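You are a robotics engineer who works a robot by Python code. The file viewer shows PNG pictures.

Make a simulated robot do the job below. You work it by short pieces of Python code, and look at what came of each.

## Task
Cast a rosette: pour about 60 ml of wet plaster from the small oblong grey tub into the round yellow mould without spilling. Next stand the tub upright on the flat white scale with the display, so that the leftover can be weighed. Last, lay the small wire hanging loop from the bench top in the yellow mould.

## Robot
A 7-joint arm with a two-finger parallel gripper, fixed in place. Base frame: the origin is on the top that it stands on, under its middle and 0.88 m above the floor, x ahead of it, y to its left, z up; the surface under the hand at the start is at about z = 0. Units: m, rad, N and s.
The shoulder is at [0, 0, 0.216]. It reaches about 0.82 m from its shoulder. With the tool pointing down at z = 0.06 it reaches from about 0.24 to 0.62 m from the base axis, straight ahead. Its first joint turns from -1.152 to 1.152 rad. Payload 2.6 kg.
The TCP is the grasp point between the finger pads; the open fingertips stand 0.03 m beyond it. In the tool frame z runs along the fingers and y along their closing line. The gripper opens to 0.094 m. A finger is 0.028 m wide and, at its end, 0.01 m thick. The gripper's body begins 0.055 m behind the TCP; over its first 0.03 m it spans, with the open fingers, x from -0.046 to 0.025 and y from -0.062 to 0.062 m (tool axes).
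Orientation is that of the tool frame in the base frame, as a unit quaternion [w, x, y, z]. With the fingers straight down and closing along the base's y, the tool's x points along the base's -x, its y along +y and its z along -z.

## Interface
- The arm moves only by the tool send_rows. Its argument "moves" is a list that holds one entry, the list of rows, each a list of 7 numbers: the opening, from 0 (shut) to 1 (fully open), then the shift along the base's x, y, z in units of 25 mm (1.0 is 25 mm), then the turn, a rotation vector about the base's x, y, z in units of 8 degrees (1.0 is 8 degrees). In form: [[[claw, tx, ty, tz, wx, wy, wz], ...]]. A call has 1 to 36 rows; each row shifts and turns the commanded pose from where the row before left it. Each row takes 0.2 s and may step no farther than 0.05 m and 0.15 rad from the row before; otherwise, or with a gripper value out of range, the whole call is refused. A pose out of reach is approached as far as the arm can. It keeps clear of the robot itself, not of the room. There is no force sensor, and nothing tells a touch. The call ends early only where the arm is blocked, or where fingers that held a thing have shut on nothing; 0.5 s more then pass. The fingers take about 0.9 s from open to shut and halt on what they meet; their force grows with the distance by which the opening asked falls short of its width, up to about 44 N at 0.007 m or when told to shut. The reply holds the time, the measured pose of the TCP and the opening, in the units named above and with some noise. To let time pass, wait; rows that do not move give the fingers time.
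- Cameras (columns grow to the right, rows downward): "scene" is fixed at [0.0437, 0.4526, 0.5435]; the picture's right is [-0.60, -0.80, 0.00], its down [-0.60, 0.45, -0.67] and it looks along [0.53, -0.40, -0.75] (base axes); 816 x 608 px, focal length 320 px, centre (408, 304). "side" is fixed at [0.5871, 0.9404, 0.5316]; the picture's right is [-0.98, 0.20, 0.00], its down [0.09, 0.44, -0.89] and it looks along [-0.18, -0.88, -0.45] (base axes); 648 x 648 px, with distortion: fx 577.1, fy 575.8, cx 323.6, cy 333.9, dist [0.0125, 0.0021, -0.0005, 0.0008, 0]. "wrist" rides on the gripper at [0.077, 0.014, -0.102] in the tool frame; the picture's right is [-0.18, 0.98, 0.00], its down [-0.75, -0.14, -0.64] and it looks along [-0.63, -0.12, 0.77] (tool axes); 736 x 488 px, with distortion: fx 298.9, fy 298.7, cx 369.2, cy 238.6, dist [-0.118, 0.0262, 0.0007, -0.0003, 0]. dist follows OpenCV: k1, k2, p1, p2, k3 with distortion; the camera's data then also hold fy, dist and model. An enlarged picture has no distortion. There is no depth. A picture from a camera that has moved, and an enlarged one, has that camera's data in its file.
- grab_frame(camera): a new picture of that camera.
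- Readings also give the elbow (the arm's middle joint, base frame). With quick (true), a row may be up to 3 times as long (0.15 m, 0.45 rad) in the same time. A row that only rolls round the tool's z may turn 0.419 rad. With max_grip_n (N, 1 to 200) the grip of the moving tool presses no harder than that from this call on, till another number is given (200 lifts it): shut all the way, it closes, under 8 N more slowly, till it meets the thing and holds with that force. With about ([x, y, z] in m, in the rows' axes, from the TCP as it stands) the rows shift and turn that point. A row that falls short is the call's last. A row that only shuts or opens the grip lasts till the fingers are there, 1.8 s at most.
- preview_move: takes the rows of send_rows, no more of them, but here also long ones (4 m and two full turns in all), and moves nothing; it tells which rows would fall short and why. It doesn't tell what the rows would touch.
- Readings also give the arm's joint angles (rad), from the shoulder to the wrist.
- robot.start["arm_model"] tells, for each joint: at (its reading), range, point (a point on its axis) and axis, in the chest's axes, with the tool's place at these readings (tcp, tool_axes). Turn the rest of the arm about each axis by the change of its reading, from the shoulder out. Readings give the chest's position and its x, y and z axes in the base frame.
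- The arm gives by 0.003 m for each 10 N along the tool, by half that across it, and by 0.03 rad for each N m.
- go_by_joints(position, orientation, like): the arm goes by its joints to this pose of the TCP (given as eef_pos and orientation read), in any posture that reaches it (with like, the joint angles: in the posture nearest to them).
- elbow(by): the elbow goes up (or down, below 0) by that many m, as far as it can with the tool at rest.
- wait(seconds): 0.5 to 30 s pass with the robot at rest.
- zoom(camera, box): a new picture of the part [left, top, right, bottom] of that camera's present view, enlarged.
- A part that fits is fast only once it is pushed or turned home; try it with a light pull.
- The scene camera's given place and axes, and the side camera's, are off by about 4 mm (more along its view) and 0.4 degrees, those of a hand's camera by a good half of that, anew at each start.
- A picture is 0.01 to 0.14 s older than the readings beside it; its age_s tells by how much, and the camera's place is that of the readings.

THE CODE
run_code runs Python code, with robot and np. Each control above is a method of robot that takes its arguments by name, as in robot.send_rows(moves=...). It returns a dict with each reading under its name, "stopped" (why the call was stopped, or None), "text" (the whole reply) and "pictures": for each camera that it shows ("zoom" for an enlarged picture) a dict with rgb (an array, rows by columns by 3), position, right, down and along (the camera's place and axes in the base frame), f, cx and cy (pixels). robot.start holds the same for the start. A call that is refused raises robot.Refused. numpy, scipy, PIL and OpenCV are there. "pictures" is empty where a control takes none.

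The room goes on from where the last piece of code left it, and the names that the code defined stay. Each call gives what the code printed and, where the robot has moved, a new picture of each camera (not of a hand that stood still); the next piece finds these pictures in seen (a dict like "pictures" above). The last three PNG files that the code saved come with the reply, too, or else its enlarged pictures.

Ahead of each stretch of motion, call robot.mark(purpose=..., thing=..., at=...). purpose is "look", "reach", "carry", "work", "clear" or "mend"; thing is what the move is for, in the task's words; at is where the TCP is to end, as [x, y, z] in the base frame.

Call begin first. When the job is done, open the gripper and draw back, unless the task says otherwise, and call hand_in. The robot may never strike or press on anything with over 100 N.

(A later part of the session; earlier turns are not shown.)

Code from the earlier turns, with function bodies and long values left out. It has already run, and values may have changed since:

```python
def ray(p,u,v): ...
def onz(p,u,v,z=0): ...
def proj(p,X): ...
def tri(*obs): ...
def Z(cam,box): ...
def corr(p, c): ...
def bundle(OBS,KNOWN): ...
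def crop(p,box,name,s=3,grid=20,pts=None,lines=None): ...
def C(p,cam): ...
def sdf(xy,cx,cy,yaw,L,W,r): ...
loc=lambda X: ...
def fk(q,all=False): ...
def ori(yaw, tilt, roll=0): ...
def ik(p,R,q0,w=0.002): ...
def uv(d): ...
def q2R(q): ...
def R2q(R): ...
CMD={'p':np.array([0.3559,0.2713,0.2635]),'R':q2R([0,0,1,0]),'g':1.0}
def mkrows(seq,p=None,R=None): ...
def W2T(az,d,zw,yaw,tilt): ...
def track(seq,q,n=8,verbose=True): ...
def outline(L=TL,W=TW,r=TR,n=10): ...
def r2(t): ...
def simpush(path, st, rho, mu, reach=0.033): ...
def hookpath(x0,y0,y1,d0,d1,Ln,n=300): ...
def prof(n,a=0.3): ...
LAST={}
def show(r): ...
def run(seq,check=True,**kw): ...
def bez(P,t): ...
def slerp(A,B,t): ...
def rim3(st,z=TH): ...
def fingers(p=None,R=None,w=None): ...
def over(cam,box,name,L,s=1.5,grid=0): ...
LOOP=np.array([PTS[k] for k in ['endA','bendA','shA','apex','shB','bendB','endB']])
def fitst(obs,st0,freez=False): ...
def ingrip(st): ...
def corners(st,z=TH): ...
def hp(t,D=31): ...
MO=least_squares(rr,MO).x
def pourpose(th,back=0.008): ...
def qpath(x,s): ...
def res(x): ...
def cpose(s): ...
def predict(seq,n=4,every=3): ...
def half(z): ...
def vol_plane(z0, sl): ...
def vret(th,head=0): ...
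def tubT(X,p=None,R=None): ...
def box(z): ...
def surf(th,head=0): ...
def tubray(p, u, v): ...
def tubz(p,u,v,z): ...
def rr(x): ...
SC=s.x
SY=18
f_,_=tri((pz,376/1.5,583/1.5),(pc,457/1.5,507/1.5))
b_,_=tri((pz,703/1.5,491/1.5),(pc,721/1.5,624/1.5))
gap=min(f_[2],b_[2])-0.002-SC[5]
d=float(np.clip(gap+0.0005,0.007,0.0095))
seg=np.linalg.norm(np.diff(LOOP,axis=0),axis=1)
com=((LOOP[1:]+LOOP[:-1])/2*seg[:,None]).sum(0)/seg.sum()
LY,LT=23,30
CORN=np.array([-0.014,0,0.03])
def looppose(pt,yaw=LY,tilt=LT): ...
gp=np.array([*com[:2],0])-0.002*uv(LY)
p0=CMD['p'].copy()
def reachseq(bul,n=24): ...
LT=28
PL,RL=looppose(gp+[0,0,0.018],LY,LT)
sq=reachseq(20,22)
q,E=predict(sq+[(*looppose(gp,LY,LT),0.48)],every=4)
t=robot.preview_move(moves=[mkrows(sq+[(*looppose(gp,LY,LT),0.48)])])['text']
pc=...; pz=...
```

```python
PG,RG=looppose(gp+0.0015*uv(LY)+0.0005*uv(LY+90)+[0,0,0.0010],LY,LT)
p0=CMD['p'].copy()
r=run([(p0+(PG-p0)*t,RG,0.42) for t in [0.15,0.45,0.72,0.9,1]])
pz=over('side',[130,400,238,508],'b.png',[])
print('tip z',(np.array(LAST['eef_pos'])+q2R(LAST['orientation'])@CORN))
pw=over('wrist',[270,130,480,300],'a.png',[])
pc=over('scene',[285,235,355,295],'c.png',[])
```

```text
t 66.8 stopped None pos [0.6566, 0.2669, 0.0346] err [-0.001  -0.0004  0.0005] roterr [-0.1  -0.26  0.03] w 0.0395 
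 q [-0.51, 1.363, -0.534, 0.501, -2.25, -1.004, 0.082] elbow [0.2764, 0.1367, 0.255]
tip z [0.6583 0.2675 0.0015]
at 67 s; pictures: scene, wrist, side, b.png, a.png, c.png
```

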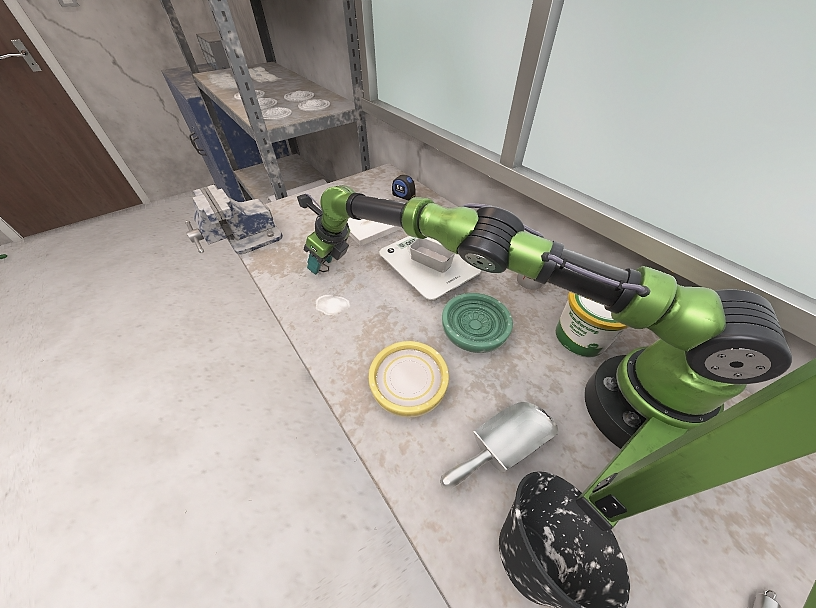

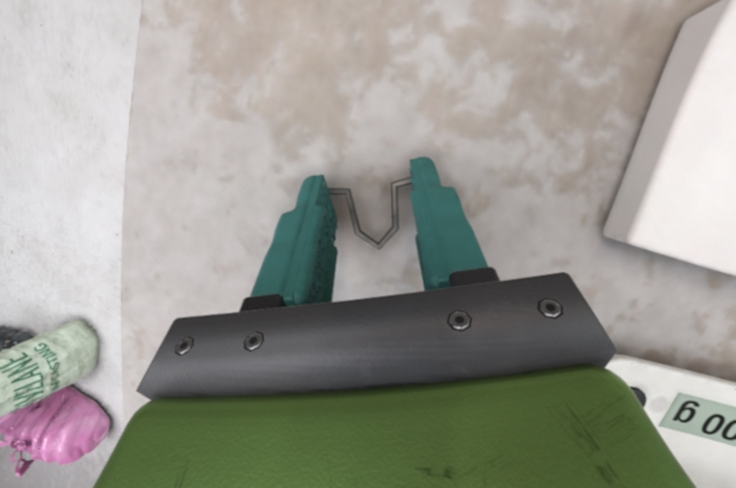

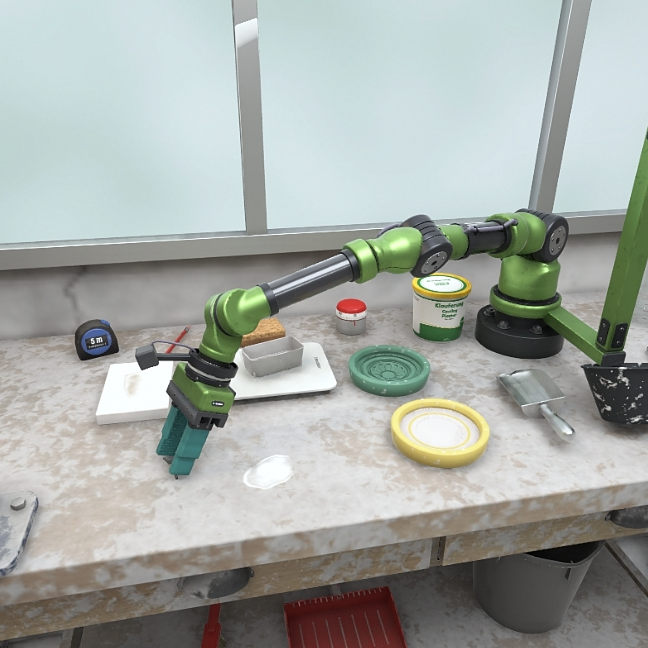

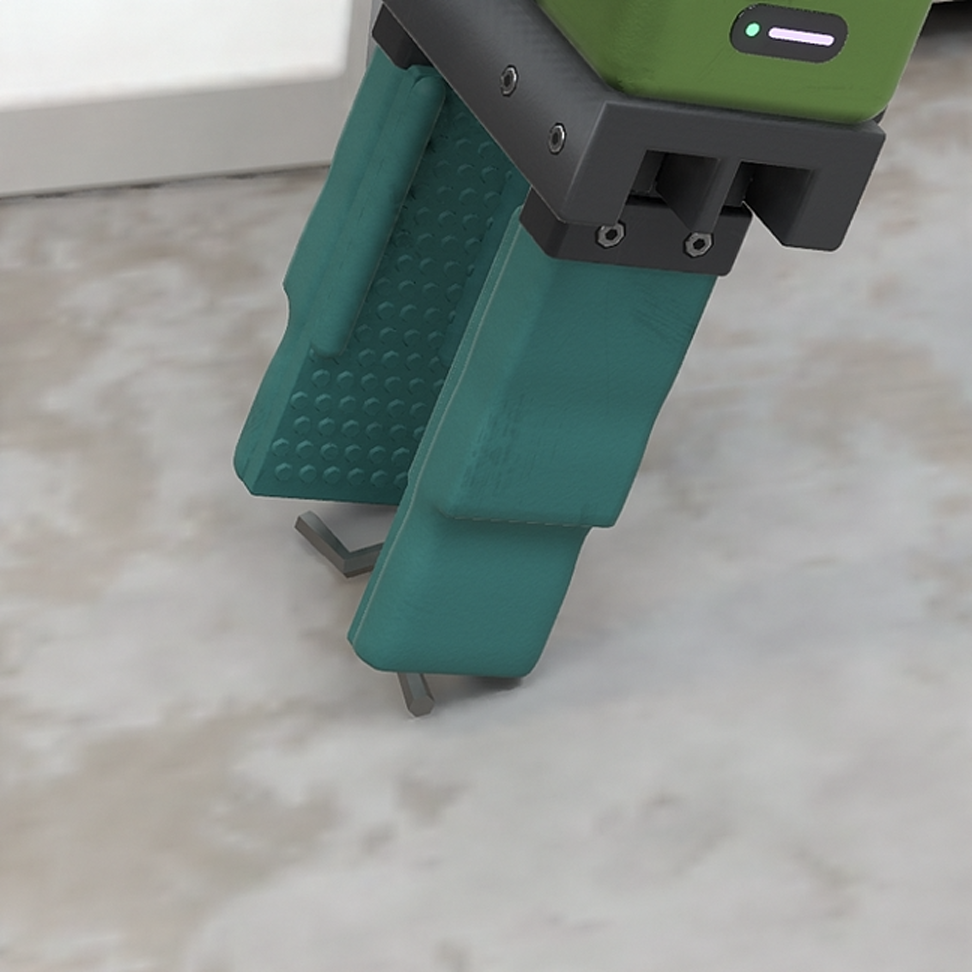

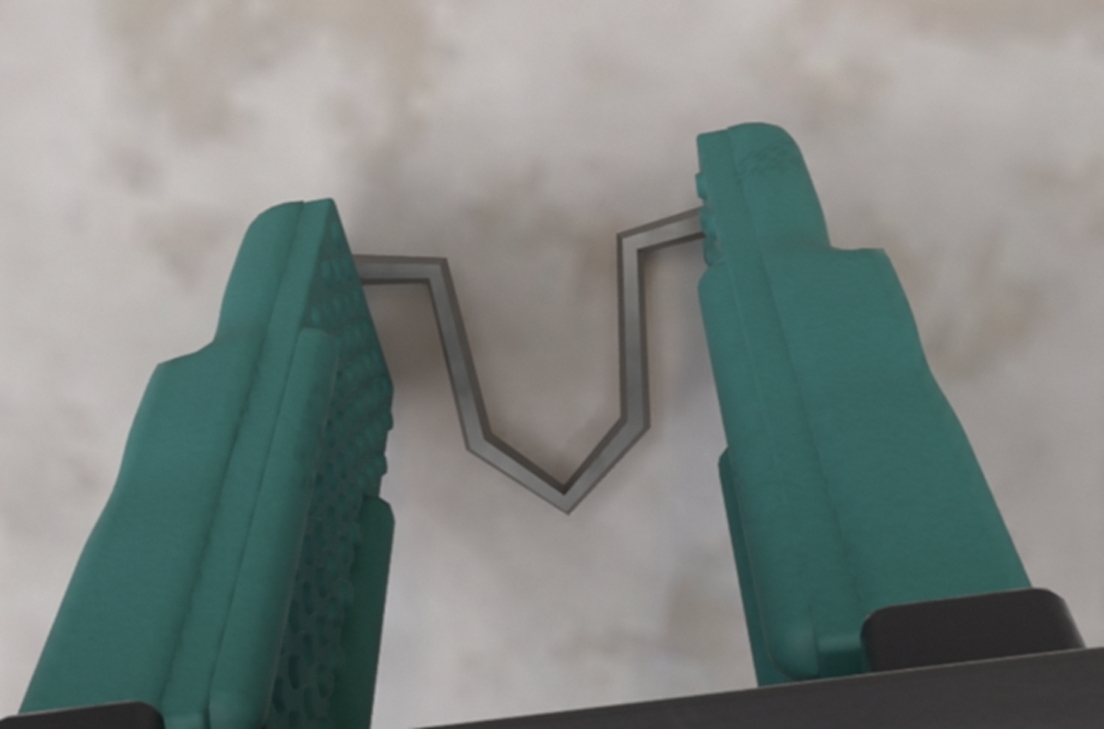

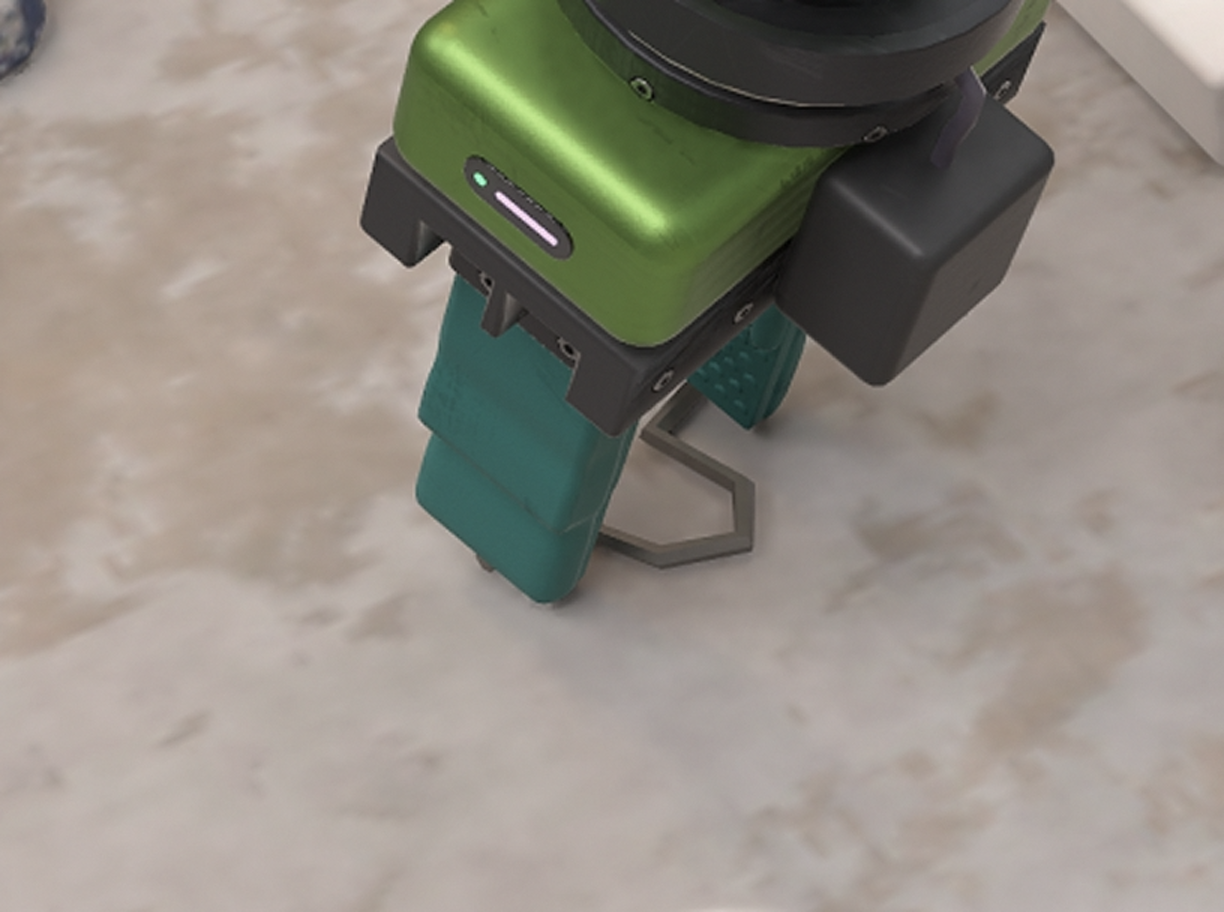

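```python
PG2=CMD['p']-[0,0,0.0014]
r=run([(PG2,RG,0.42),(PG2,RG,0.0)],check=False,max_grip_n=10)
print('tip z',(np.array(LAST['eef_pos'])+q2R(LAST['orientation'])@CORN))
pw=over('wrist',[270,130,480,300],'a.png',[])
pz=over('side',[130,400,238,508],'b.png',[])
pc=over('scene',[285,235,355,295],'c.png',[])
```

```text
t 68.4 stopped None pos [0.6566, 0.2669, 0.0344] err [-0.001  -0.0004  0.0017] roterr [-0.13 -0.27  0.14] w 0.025 
 q [-0.511, 1.363, -0.534, 0.501, -2.25, -1.002, 0.082] elbow [0.2764, 0.1367, 0.255]
tip z [0.6583 0.2675 0.0013]
at 68 s; pictures: scene, wrist, side, a.png, b.png, c.png
```

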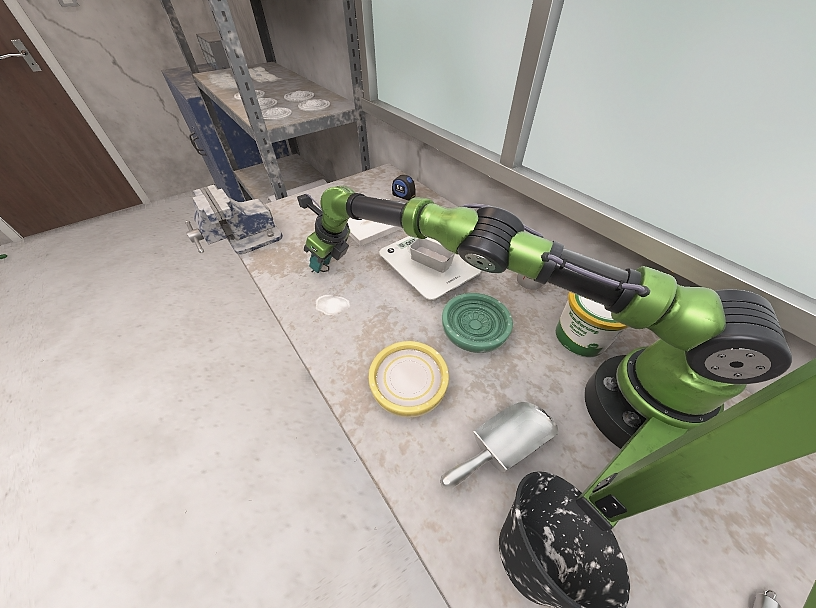

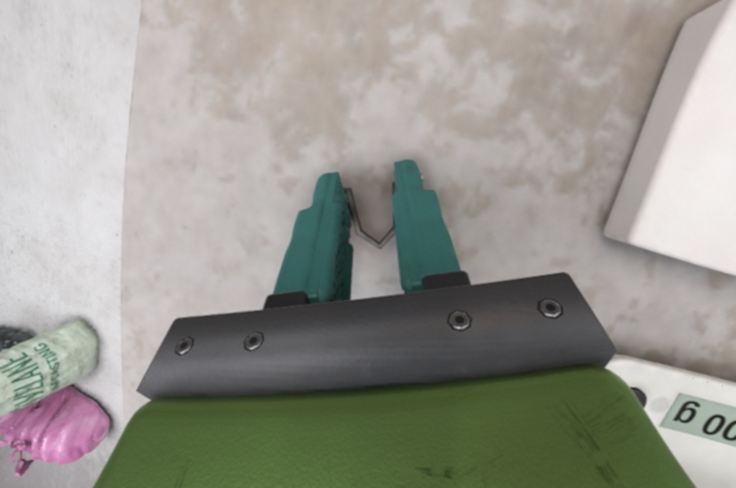

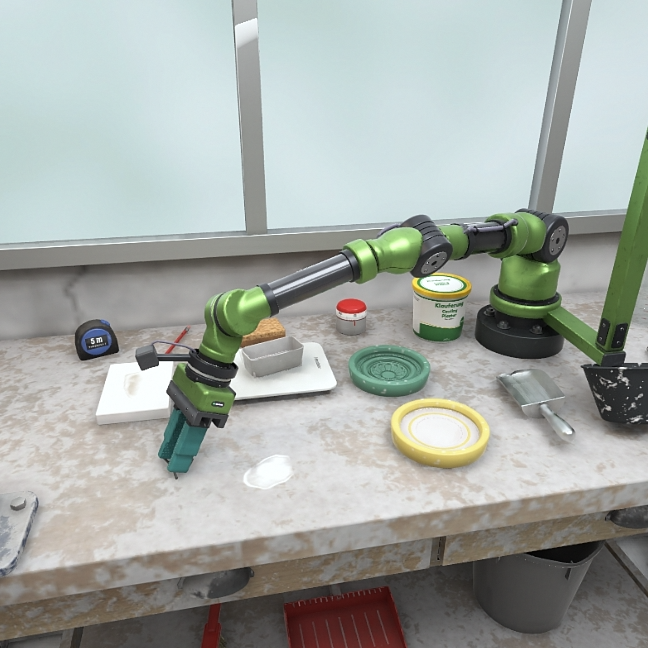

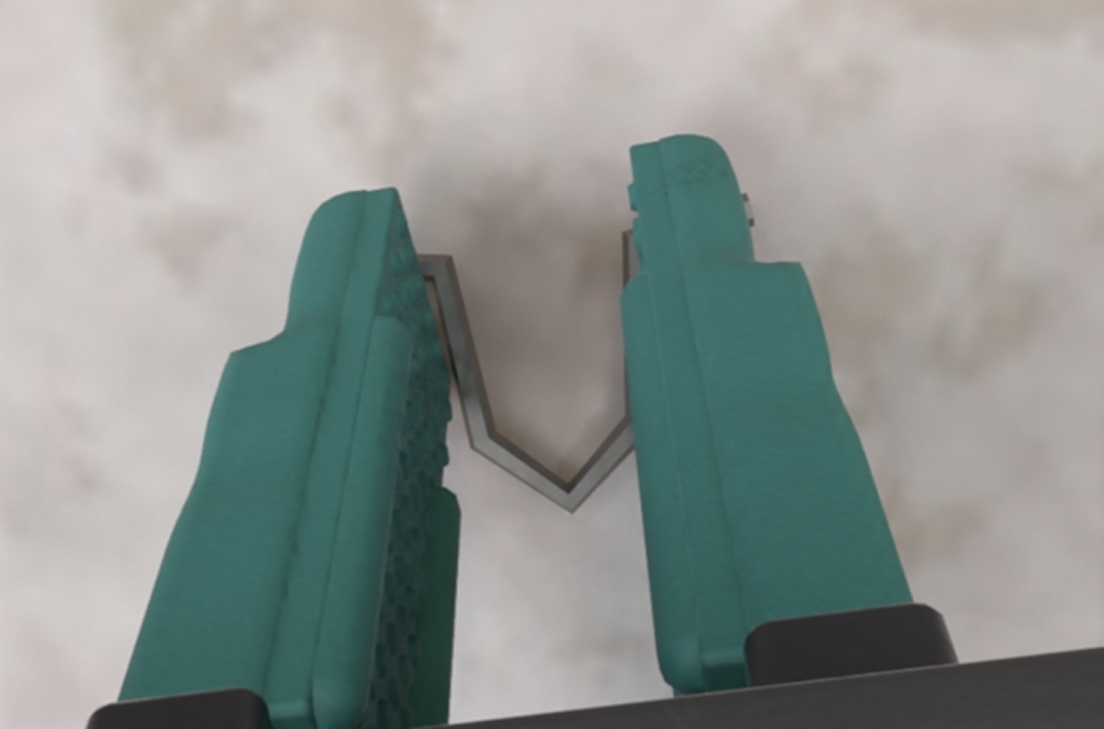

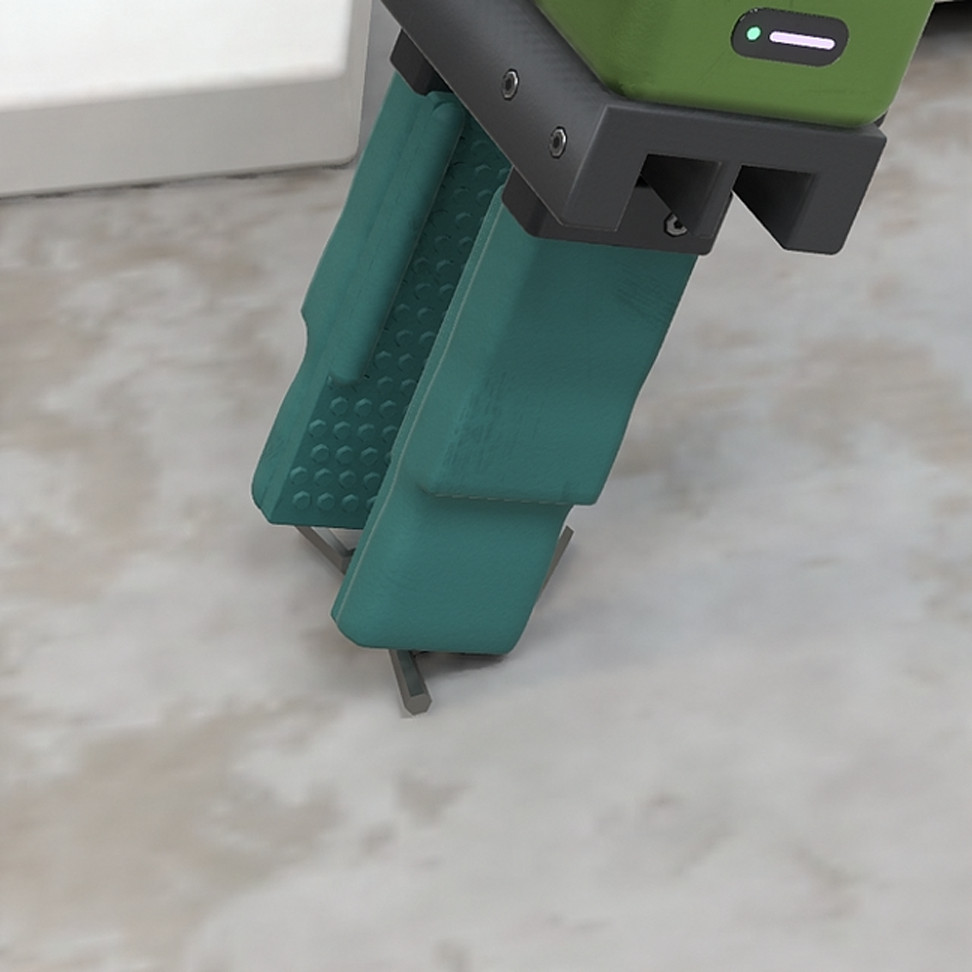

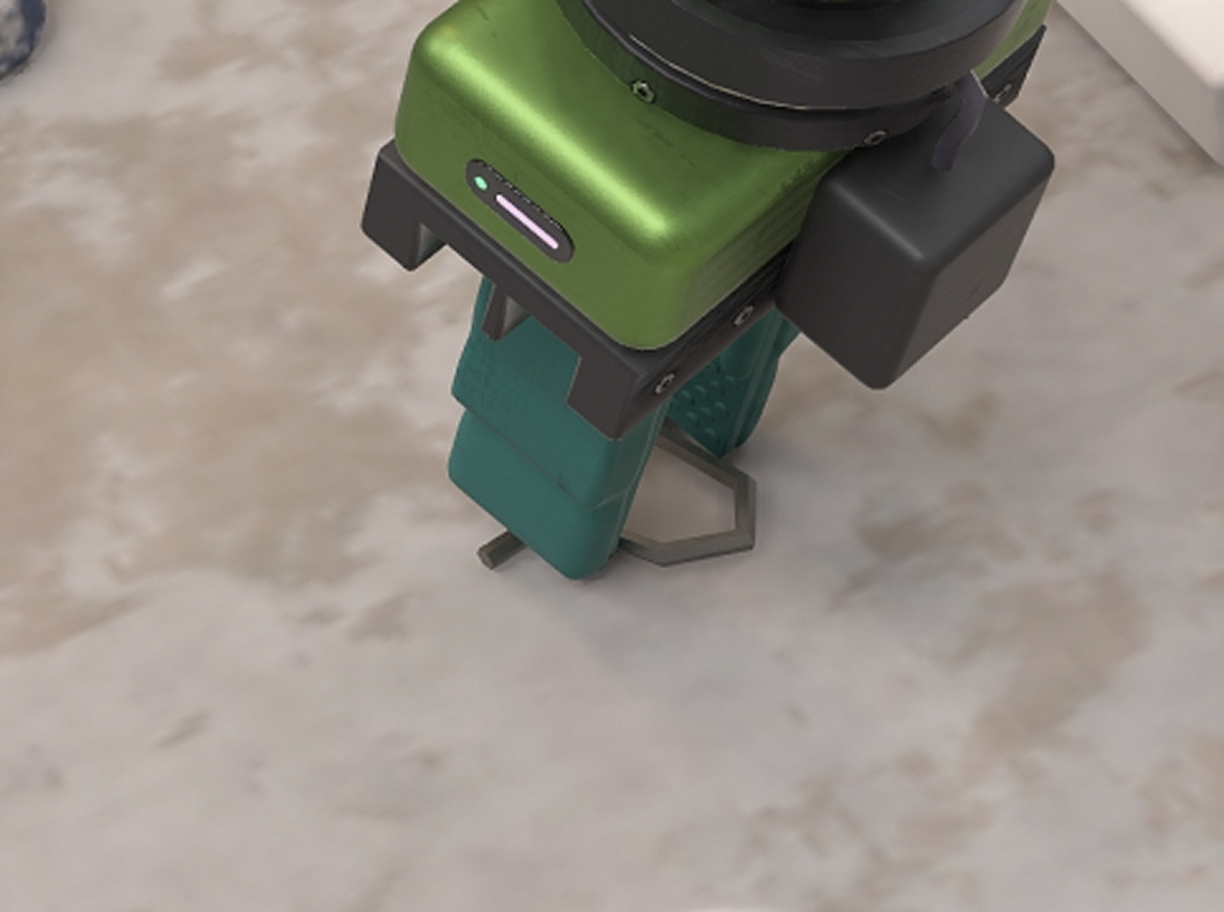

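```python
MY=85
def mouldpose(z,yaw=MY): return looppose(np.array([MO[0],MO[1],z])-0.002*uv(yaw),yaw,LT)
robot.mark(purpose='carry',thing='small wire hanging loop',at=[float(v) for v in mouldpose(0.021)[0]])
p0=CMD['p'].copy()
r=run([(p0+t*np.array([-0.002,0,0.012]),RG,0.0) for t in [0.2,0.65,1]])
pw=over('wrist',[270,130,480,300],'a.png',[])
pc=over('scene',[285,235,355,295],'c.png',[])
p0=CMD['p'].copy()
for my in (70,85):
    PM,RM=mouldpose(0.032,my)
    sq=[(bez([p0,p0+[-0.03,0,0.04],PM+[0.12,0,0.03],PM+[0,0,0.035],PM],t),ori(LY+(my-LY)*(1-(1-t)**2),LT),0.0) for t in prof(20,0.35)]
    q,E=predict(sq,every=2)
    print([(p+R@CORN).round(3) for p,R,_ in sq[9:]])
```

```text
t 69.5 stopped None pos [0.6531, 0.2678, 0.0467] err [-0.0025  0.0005  0.002 ] roterr [ 0.01 -0.24  0.06] w 0.025 
 q [-0.529, 1.316, -0.536, 0.564, -2.248, -0.993, 0.061] elbow [0.2705, 0.1417, 0.2699]
1 [0.651 0.267 0.049] [-0.52  1.3  -0.51  0.59 -2.24 -1.   -0.01] dq 0.07 elbow [0.271 0.141 0.277]
3 [0.629 0.268 0.061] [-0.55  1.16 -0.45  0.82 -2.22 -0.92 -0.26] dq 0.14 elbow [0.258 0.144 0.316]
5 [0.578 0.27  0.073] [-0.58  0.96 -0.36  1.16 -2.21 -0.8  -0.58] dq 0.18 elbow [0.23  0.14  0.373]
7 [0.508 0.272 0.083] [-0.61  0.75 -0.28  1.5  -2.2  -0.68 -0.86] dq 0.16 elbow [0.195 0.126 0.425]
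9 [0.434 0.275 0.089] [-0.62  0.58 -0.2   1.78 -2.18 -0.57 -1.06] dq 0.14 elbow [0.159 0.109 0.462]
11 [0.367 0.276 0.09 ] [-0.64  0.44 -0.13  2.01 -2.15 -0.48 -1.21] dq 0.10 elbow [0.128 0.092 0.485]
13 [0.316 0.277 0.086] [-0.64  0.36 -0.05  2.16 -2.09 -0.4  -1.34] dq 0.07 elbow [0.108 0.08  0.498]
15 [0.287 0.278 0.078] [-0.62  0.33  0.03  2.24 -2.01 -0.33 -1.46] dq 0.06 elbow [0.103 0.075 0.501]
17 [0.279 0.278 0.069] [-0.58  0.34  0.08  2.27 -1.93 -0.29 -1.57] dq 0.05 elbow [0.108 0.074 0.499]
19 [0.278 0.278 0.065] [-0.56  0.36  0.1   2.27 -1.9  -0.28 -1.62] dq 0.01 elbow [0.112 0.074 0.498]
elbow min y 0.074 min z 0.267
[array([0.435, 0.276, 0.056]), array([0.4  , 0.277, 0.057]), array([0.368, 0.278, 0.057]), array([0.34 , 0.279, 0.056]), array([0.316, 0.279, 0.053]), array([0.299, 0.279, 0.049]), array([0.288, 0.279, 0.045]), array([0.282, 0.279, 0.04 ]), array([0.279, 0.279, 0.036]), array([0.279, 0.279, 0.033]), array([0.279, 0.279, 0.032])]
1 [0.651 0.267 0.049] [-0.52  1.3  -0.5   0.58 -2.23 -1.   -0.03] dq 0.08 elbow [0.272 0.14  0.277]
3 [0.629 0.268 0.061] [-0.53  1.17 -0.42  0.8  -2.21 -0.94 -0.32] dq 0.17 elbow [0.261 0.139 0.315]
5 [0.578 0.27  0.073] [-0.54  0.97 -0.32  1.13 -2.19 -0.85 -0.69] dq 0.18 elbow [0.237 0.132 0.37 ]
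7 [0.508 0.272 0.083] [-0.54  0.77 -0.23  1.45 -2.18 -0.77 -0.99] dq 0.16 elbow [0.205 0.117 0.42 ]
9 [0.434 0.274 0.089] [-0.55  0.6  -0.15  1.73 -2.16 -0.7  -1.22] dq 0.13 elbow [0.172 0.1   0.457]
11 [0.368 0.276 0.09 ] [-0.55  0.47 -0.08  1.95 -2.14 -0.63 -1.38] dq 0.10 elbow [0.142 0.086 0.48 ]
13 [0.317 0.277 0.086] [-0.56  0.39 -0.02  2.1  -2.1  -0.57 -1.51] dq 0.07 elbow [0.122 0.077 0.493]
15 [0.288 0.278 0.078] [-0.56  0.37  0.03  2.18 -2.05 -0.52 -1.61] dq 0.05 elbow [0.116 0.074 0.496]
17 [0.28  0.278 0.069] [-0.54  0.38  0.05  2.21 -2.01 -0.49 -1.68] dq 0.03 elbow [0.12  0.075 0.494]
19 [0.279 0.278 0.065] [-0.54  0.39  0.06  2.21 -1.99 -0.48 -1.7 ] dq 0.01 elbow [0.122 0.076 0.493]
elbow min y 0.074 min z 0.267
[array([0.435, 0.276, 0.056]), array([0.4  , 0.277, 0.057]), array([0.368, 0.278, 0.057]), array([0.34 , 0.278, 0.056]), array([0.317, 0.279, 0.053]), array([0.3  , 0.279, 0.049]), array([0.288, 0.279, 0.045]), array([0.282, 0.279, 0.04 ]), array([0.28 , 0.279, 0.036]), array([0.279, 0.279, 0.033]), array([0.279, 0.279, 0.032])]
at 69 s; pictures: scene, wrist, side, a.png, c.png
```

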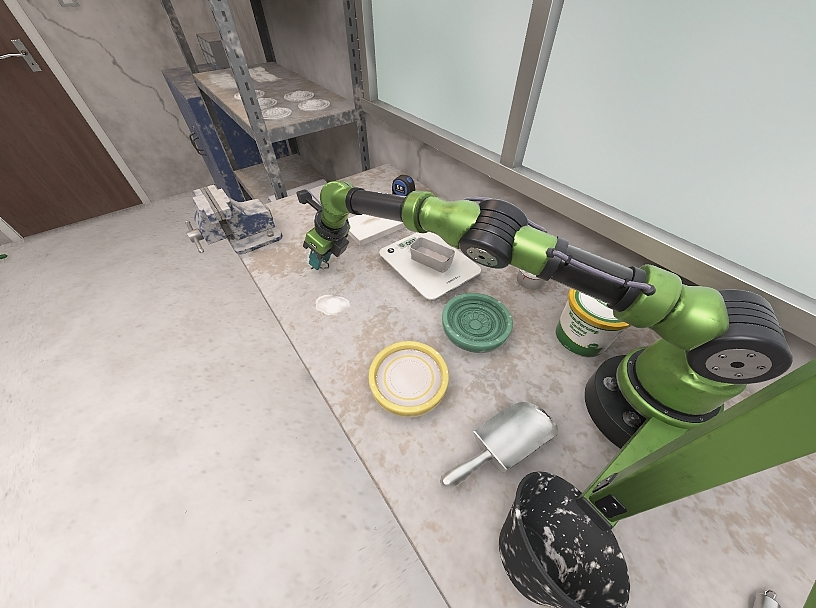

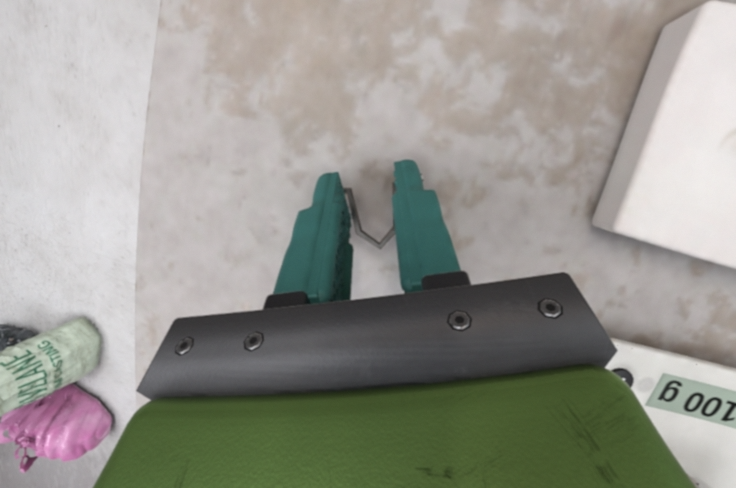

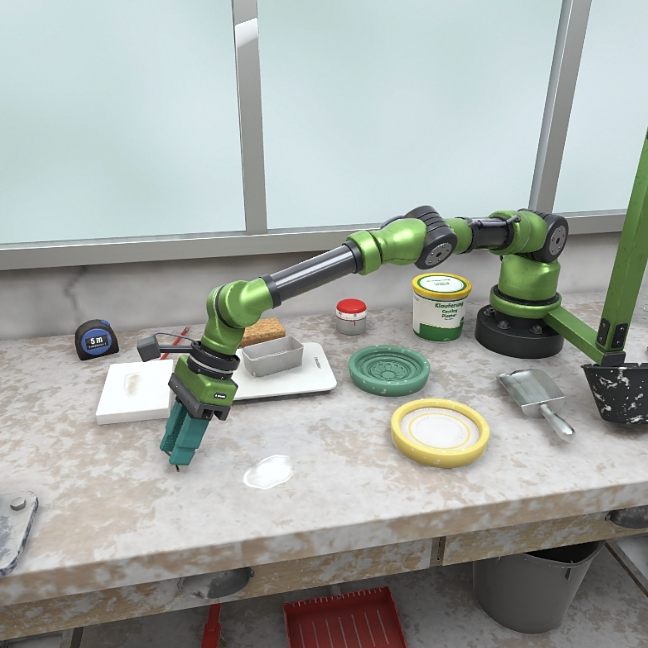

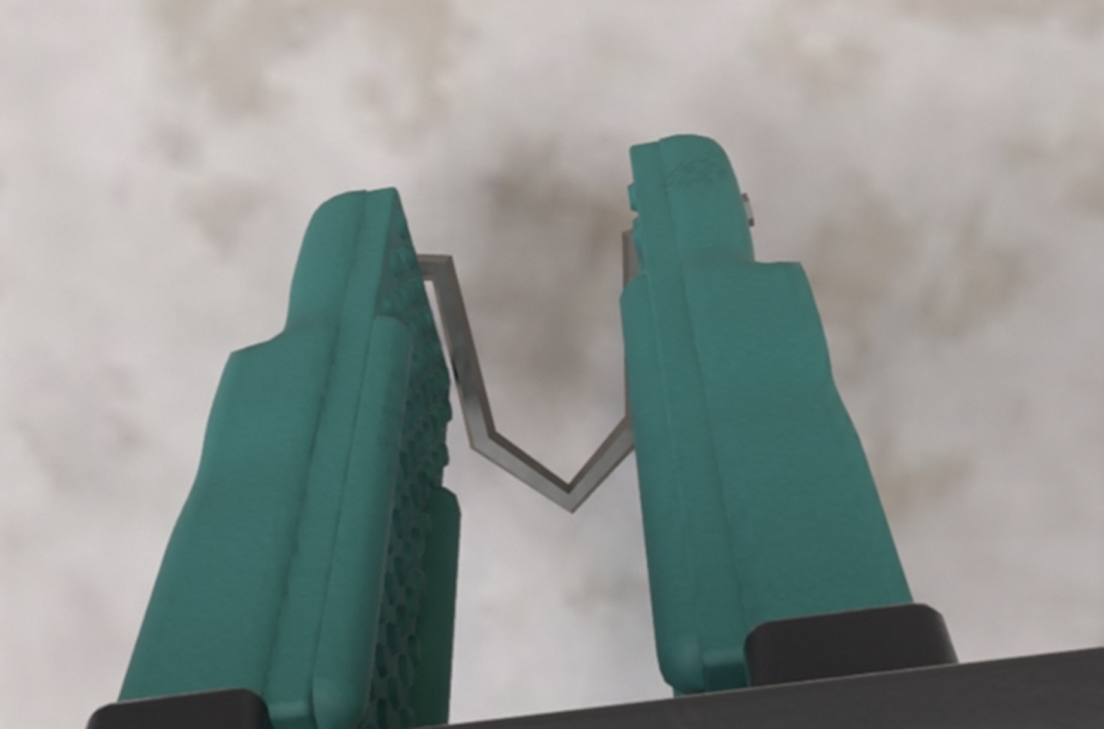

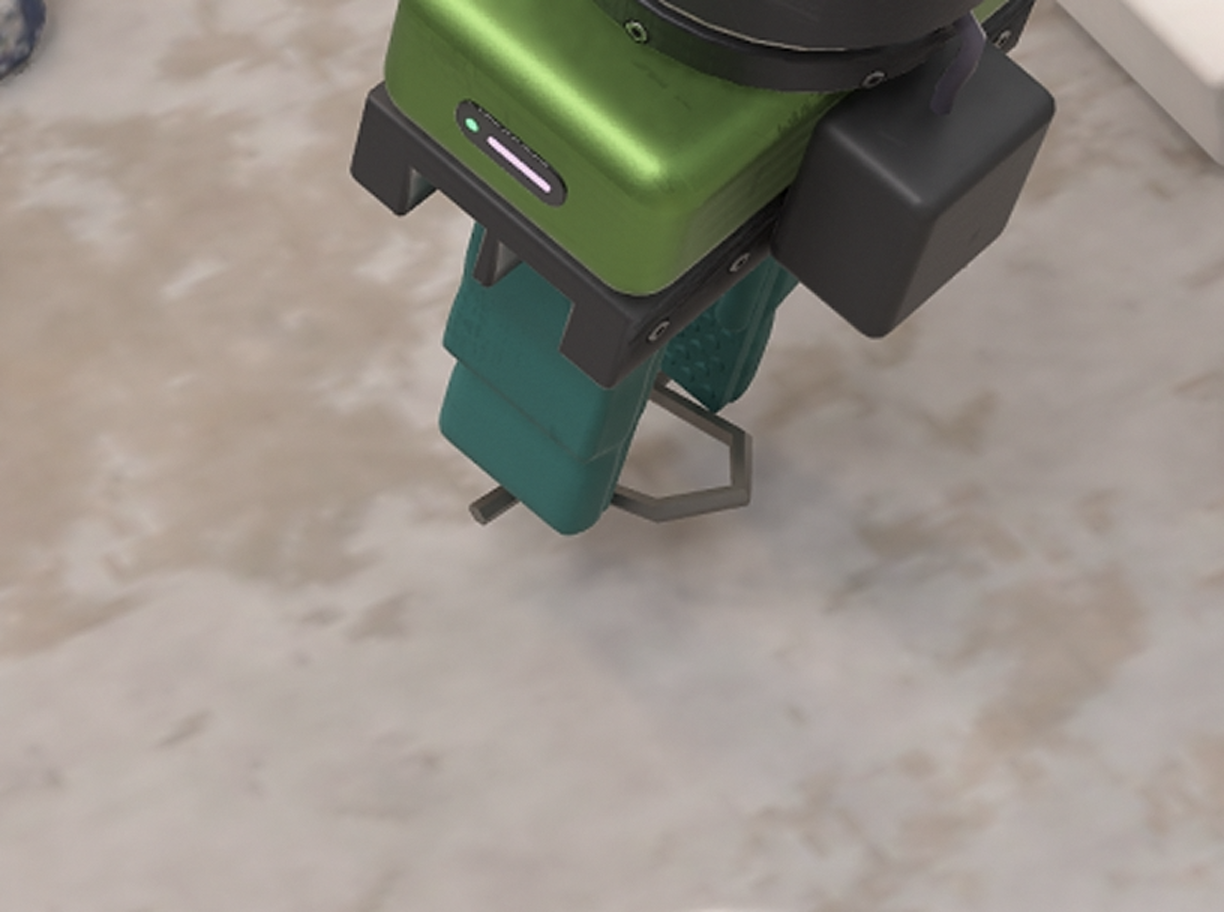

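```python
MY=80
PM,RM=mouldpose(0.0200,MY);PM=PM+[0.0015,0.0005,0]
sq=[(bez([p0,p0+[-0.03,0,0.04],PM+[0.12,0,0.04],PM+[0,0,0.045],PM],t),ori(LY+(MY-LY)*(1-(1-t)**2),LT),0.0) for t in prof(21,0.38)]
q,E=predict(sq,every=7);print([(p+R@CORN).round(3) for p,R,_ in sq[9:]])
robot.mark(purpose='carry',thing='small wire hanging loop into the yellow mould',at=[float(v) for v in PM])
if E[:,1].min()>-0.08: r=run(sq)
print('tip',(np.array(LAST['eef_pos'])+q2R(LAST['orientation'])@CORN))
pw=over('wrist',[220,70,540,320],'a.png',[])
pz=over('side',[385,365,495,475],'b.png',[])
pc=over('scene',[350,310,470,430],'c.png',[])
```

```text
6 [0.56  0.271 0.076] [-0.55  0.91 -0.31  1.23 -2.19 -0.81 -0.75] dq 0.17 elbow [0.226 0.131 0.386]
13 [0.33  0.278 0.083] [-0.57  0.41 -0.04  2.08 -2.1  -0.52 -1.44] dq 0.08 elbow [0.126 0.081 0.49 ]
20 [0.28  0.278 0.053] [-0.51  0.42  0.11  2.23 -1.91 -0.38 -1.76] dq 0.01 elbow [0.13  0.077 0.489]
elbow min y 0.076 min z 0.267
[array([0.454, 0.276, 0.053]), array([0.419, 0.277, 0.054]), array([0.386, 0.278, 0.054]), array([0.356, 0.279, 0.053]), array([0.331, 0.279, 0.05 ]), array([0.311, 0.28 , 0.046]), array([0.296, 0.28 , 0.041]), array([0.288, 0.28 , 0.035]), array([0.283, 0.28 , 0.029]), array([0.281, 0.28 , 0.024]), array([0.281, 0.28 , 0.021]), array([0.281, 0.28 , 0.02 ])]
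t 74.0 stopped None pos [0.2778, 0.2781, 0.0535] err [-0.0026 -0.0001  0.0004] roterr [ 0.09 -0.25 -0.43] w 0.025 
 q [-0.506, 0.41, 0.122, 2.239, -1.899, -0.367, -1.765] elbow [0.1297, 0.0736, 0.4897]
tip [0.2783 0.2798 0.0204]
at 74 s; pictures: scene, wrist, side, a.png, b.png, c.png
```

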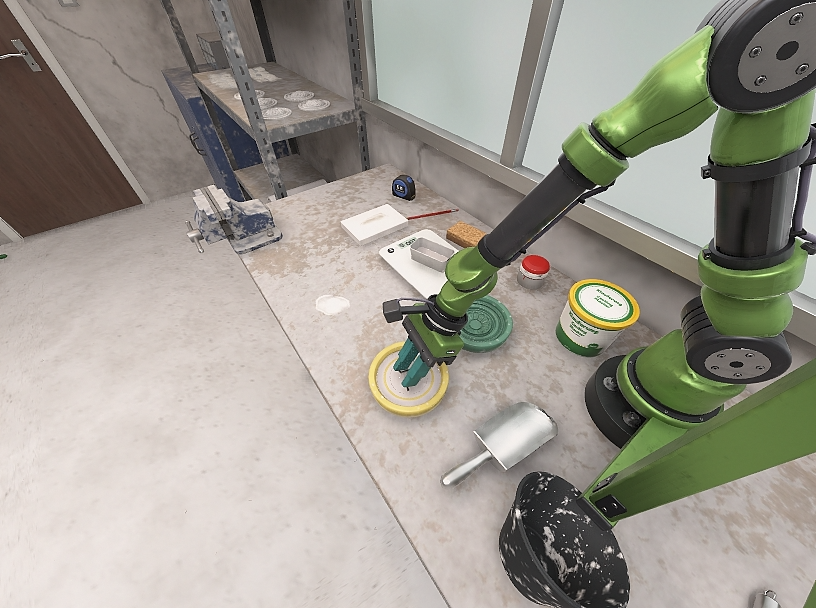

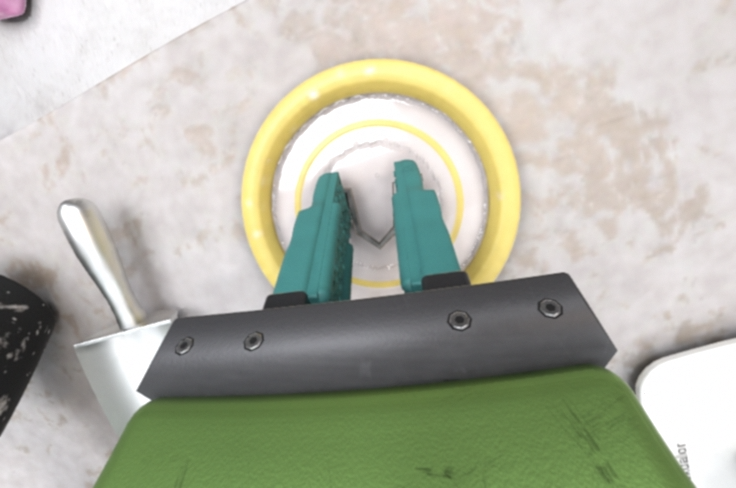

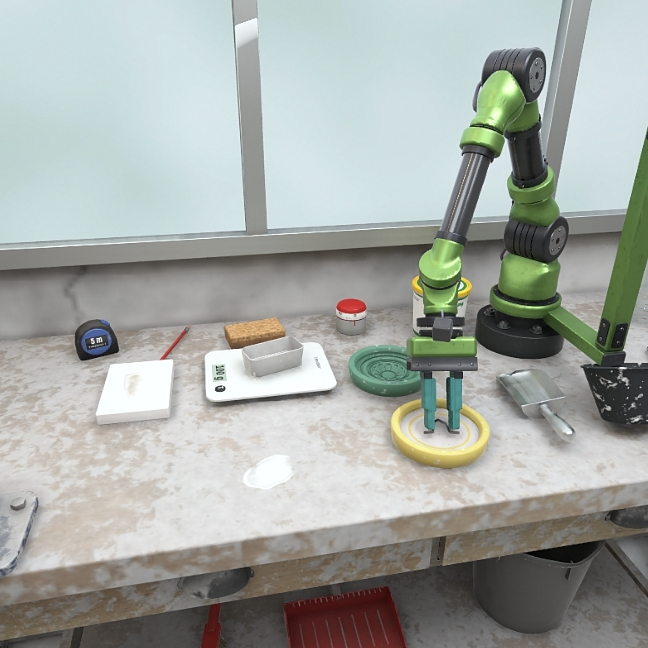

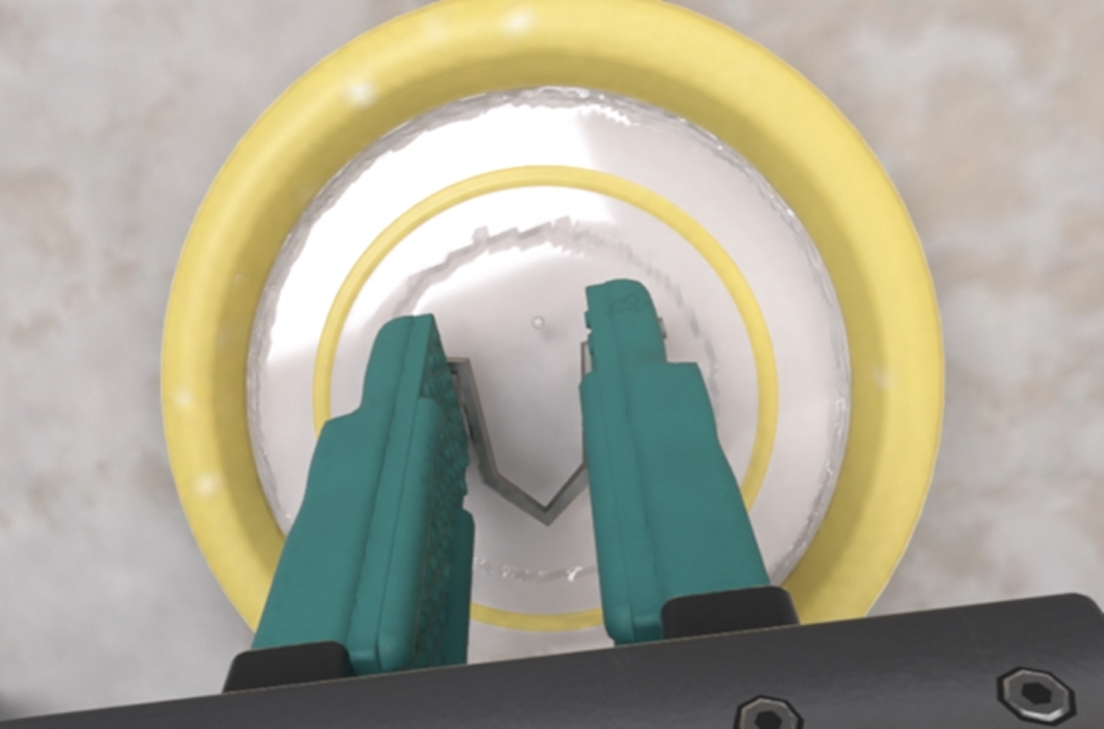

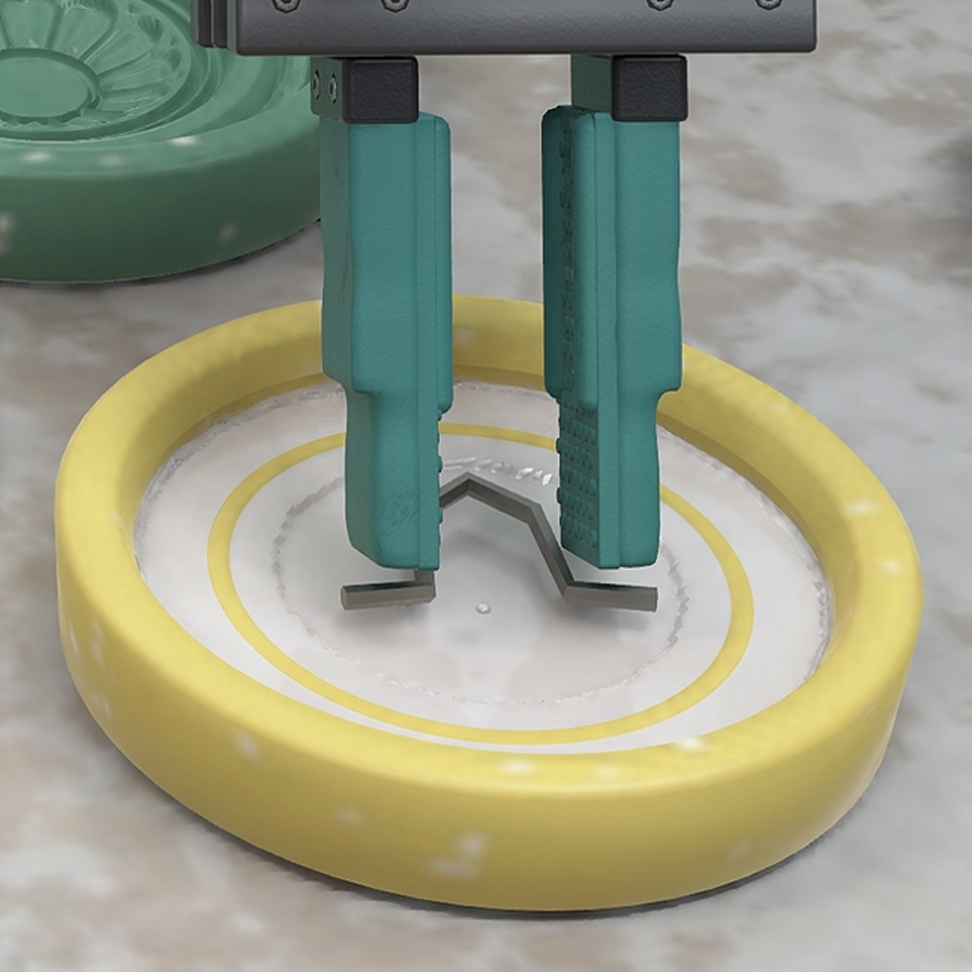

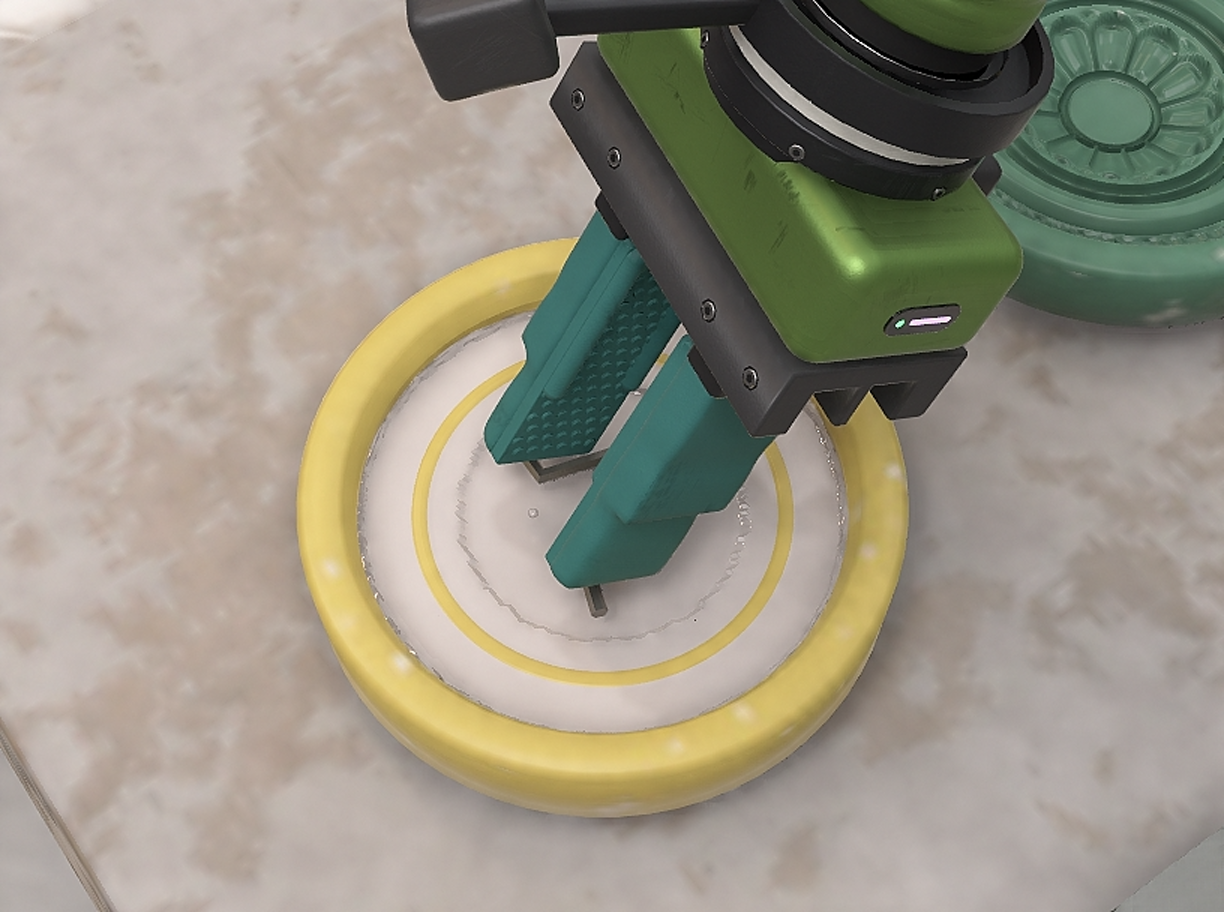

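```python
p0=CMD['p'].copy();pend=p0+[0.0,0,0.14]-0.02*uv(MY)
sq=[(bez([p0,p0+[0,0,0.07],pend],t),CMD['R'],0.48 if t<0.15 else 1.0) for t in prof(9,0.4)]
q,E=predict(sq)
robot.mark(purpose='clear',thing='small wire hanging loop in the yellow mould',at=[float(v) for v in pend])
r=run([(p0,CMD['R'],0.48)],check=False)
pz=over('side',[385,365,495,475],'a.png',[])
if E[:,1].min()>-0.08: r=run(sq)
pz=over('side',[385,365,495,475],'b.png',[])
pw=over('wrist',[250,60,510,300],'c.png',[])
```

```text
2 [0.28  0.277 0.09 ] [-0.59  0.3   0.02  2.22 -2.08 -0.48 -1.5 ] dq 0.13 elbow [0.099 0.068 0.504]
5 [0.279 0.268 0.156] [-0.64  0.13 -0.06  2.18 -2.29 -0.68 -1.16] dq 0.10 elbow [0.055 0.04  0.521]
8 [0.277 0.258 0.193] [-0.64  0.04 -0.08  2.15 -2.35 -0.81 -1.02] dq 0.02 elbow [0.033 0.023 0.525]
elbow min y 0.023 min z 0.491
t 75.1 stopped None pos [0.278, 0.2763, 0.053] err [-0.0024 -0.0019 -0.0001] roterr [ 0.18 -0.1  -0.06] w 0.0447 
 q [-0.504, 0.412, 0.12, 2.238, -1.904, -0.374, -1.765] elbow [0.1297, 0.0736, 0.4897]
t 78.2 stopped None pos [0.2764, 0.2597, 0.1942] err [-0.0005  0.0012  0.0011] roterr [ 0.17 -0.26 -0.1 ] w 0.094 
 q [-0.646, 0.028, -0.075, 2.15, -2.358, -0.808, -1.009] elbow [0.0285, 0.0219, 0.5275]
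at 78 s; pictures: scene, wrist, side, a.png, b.png, c.png
```

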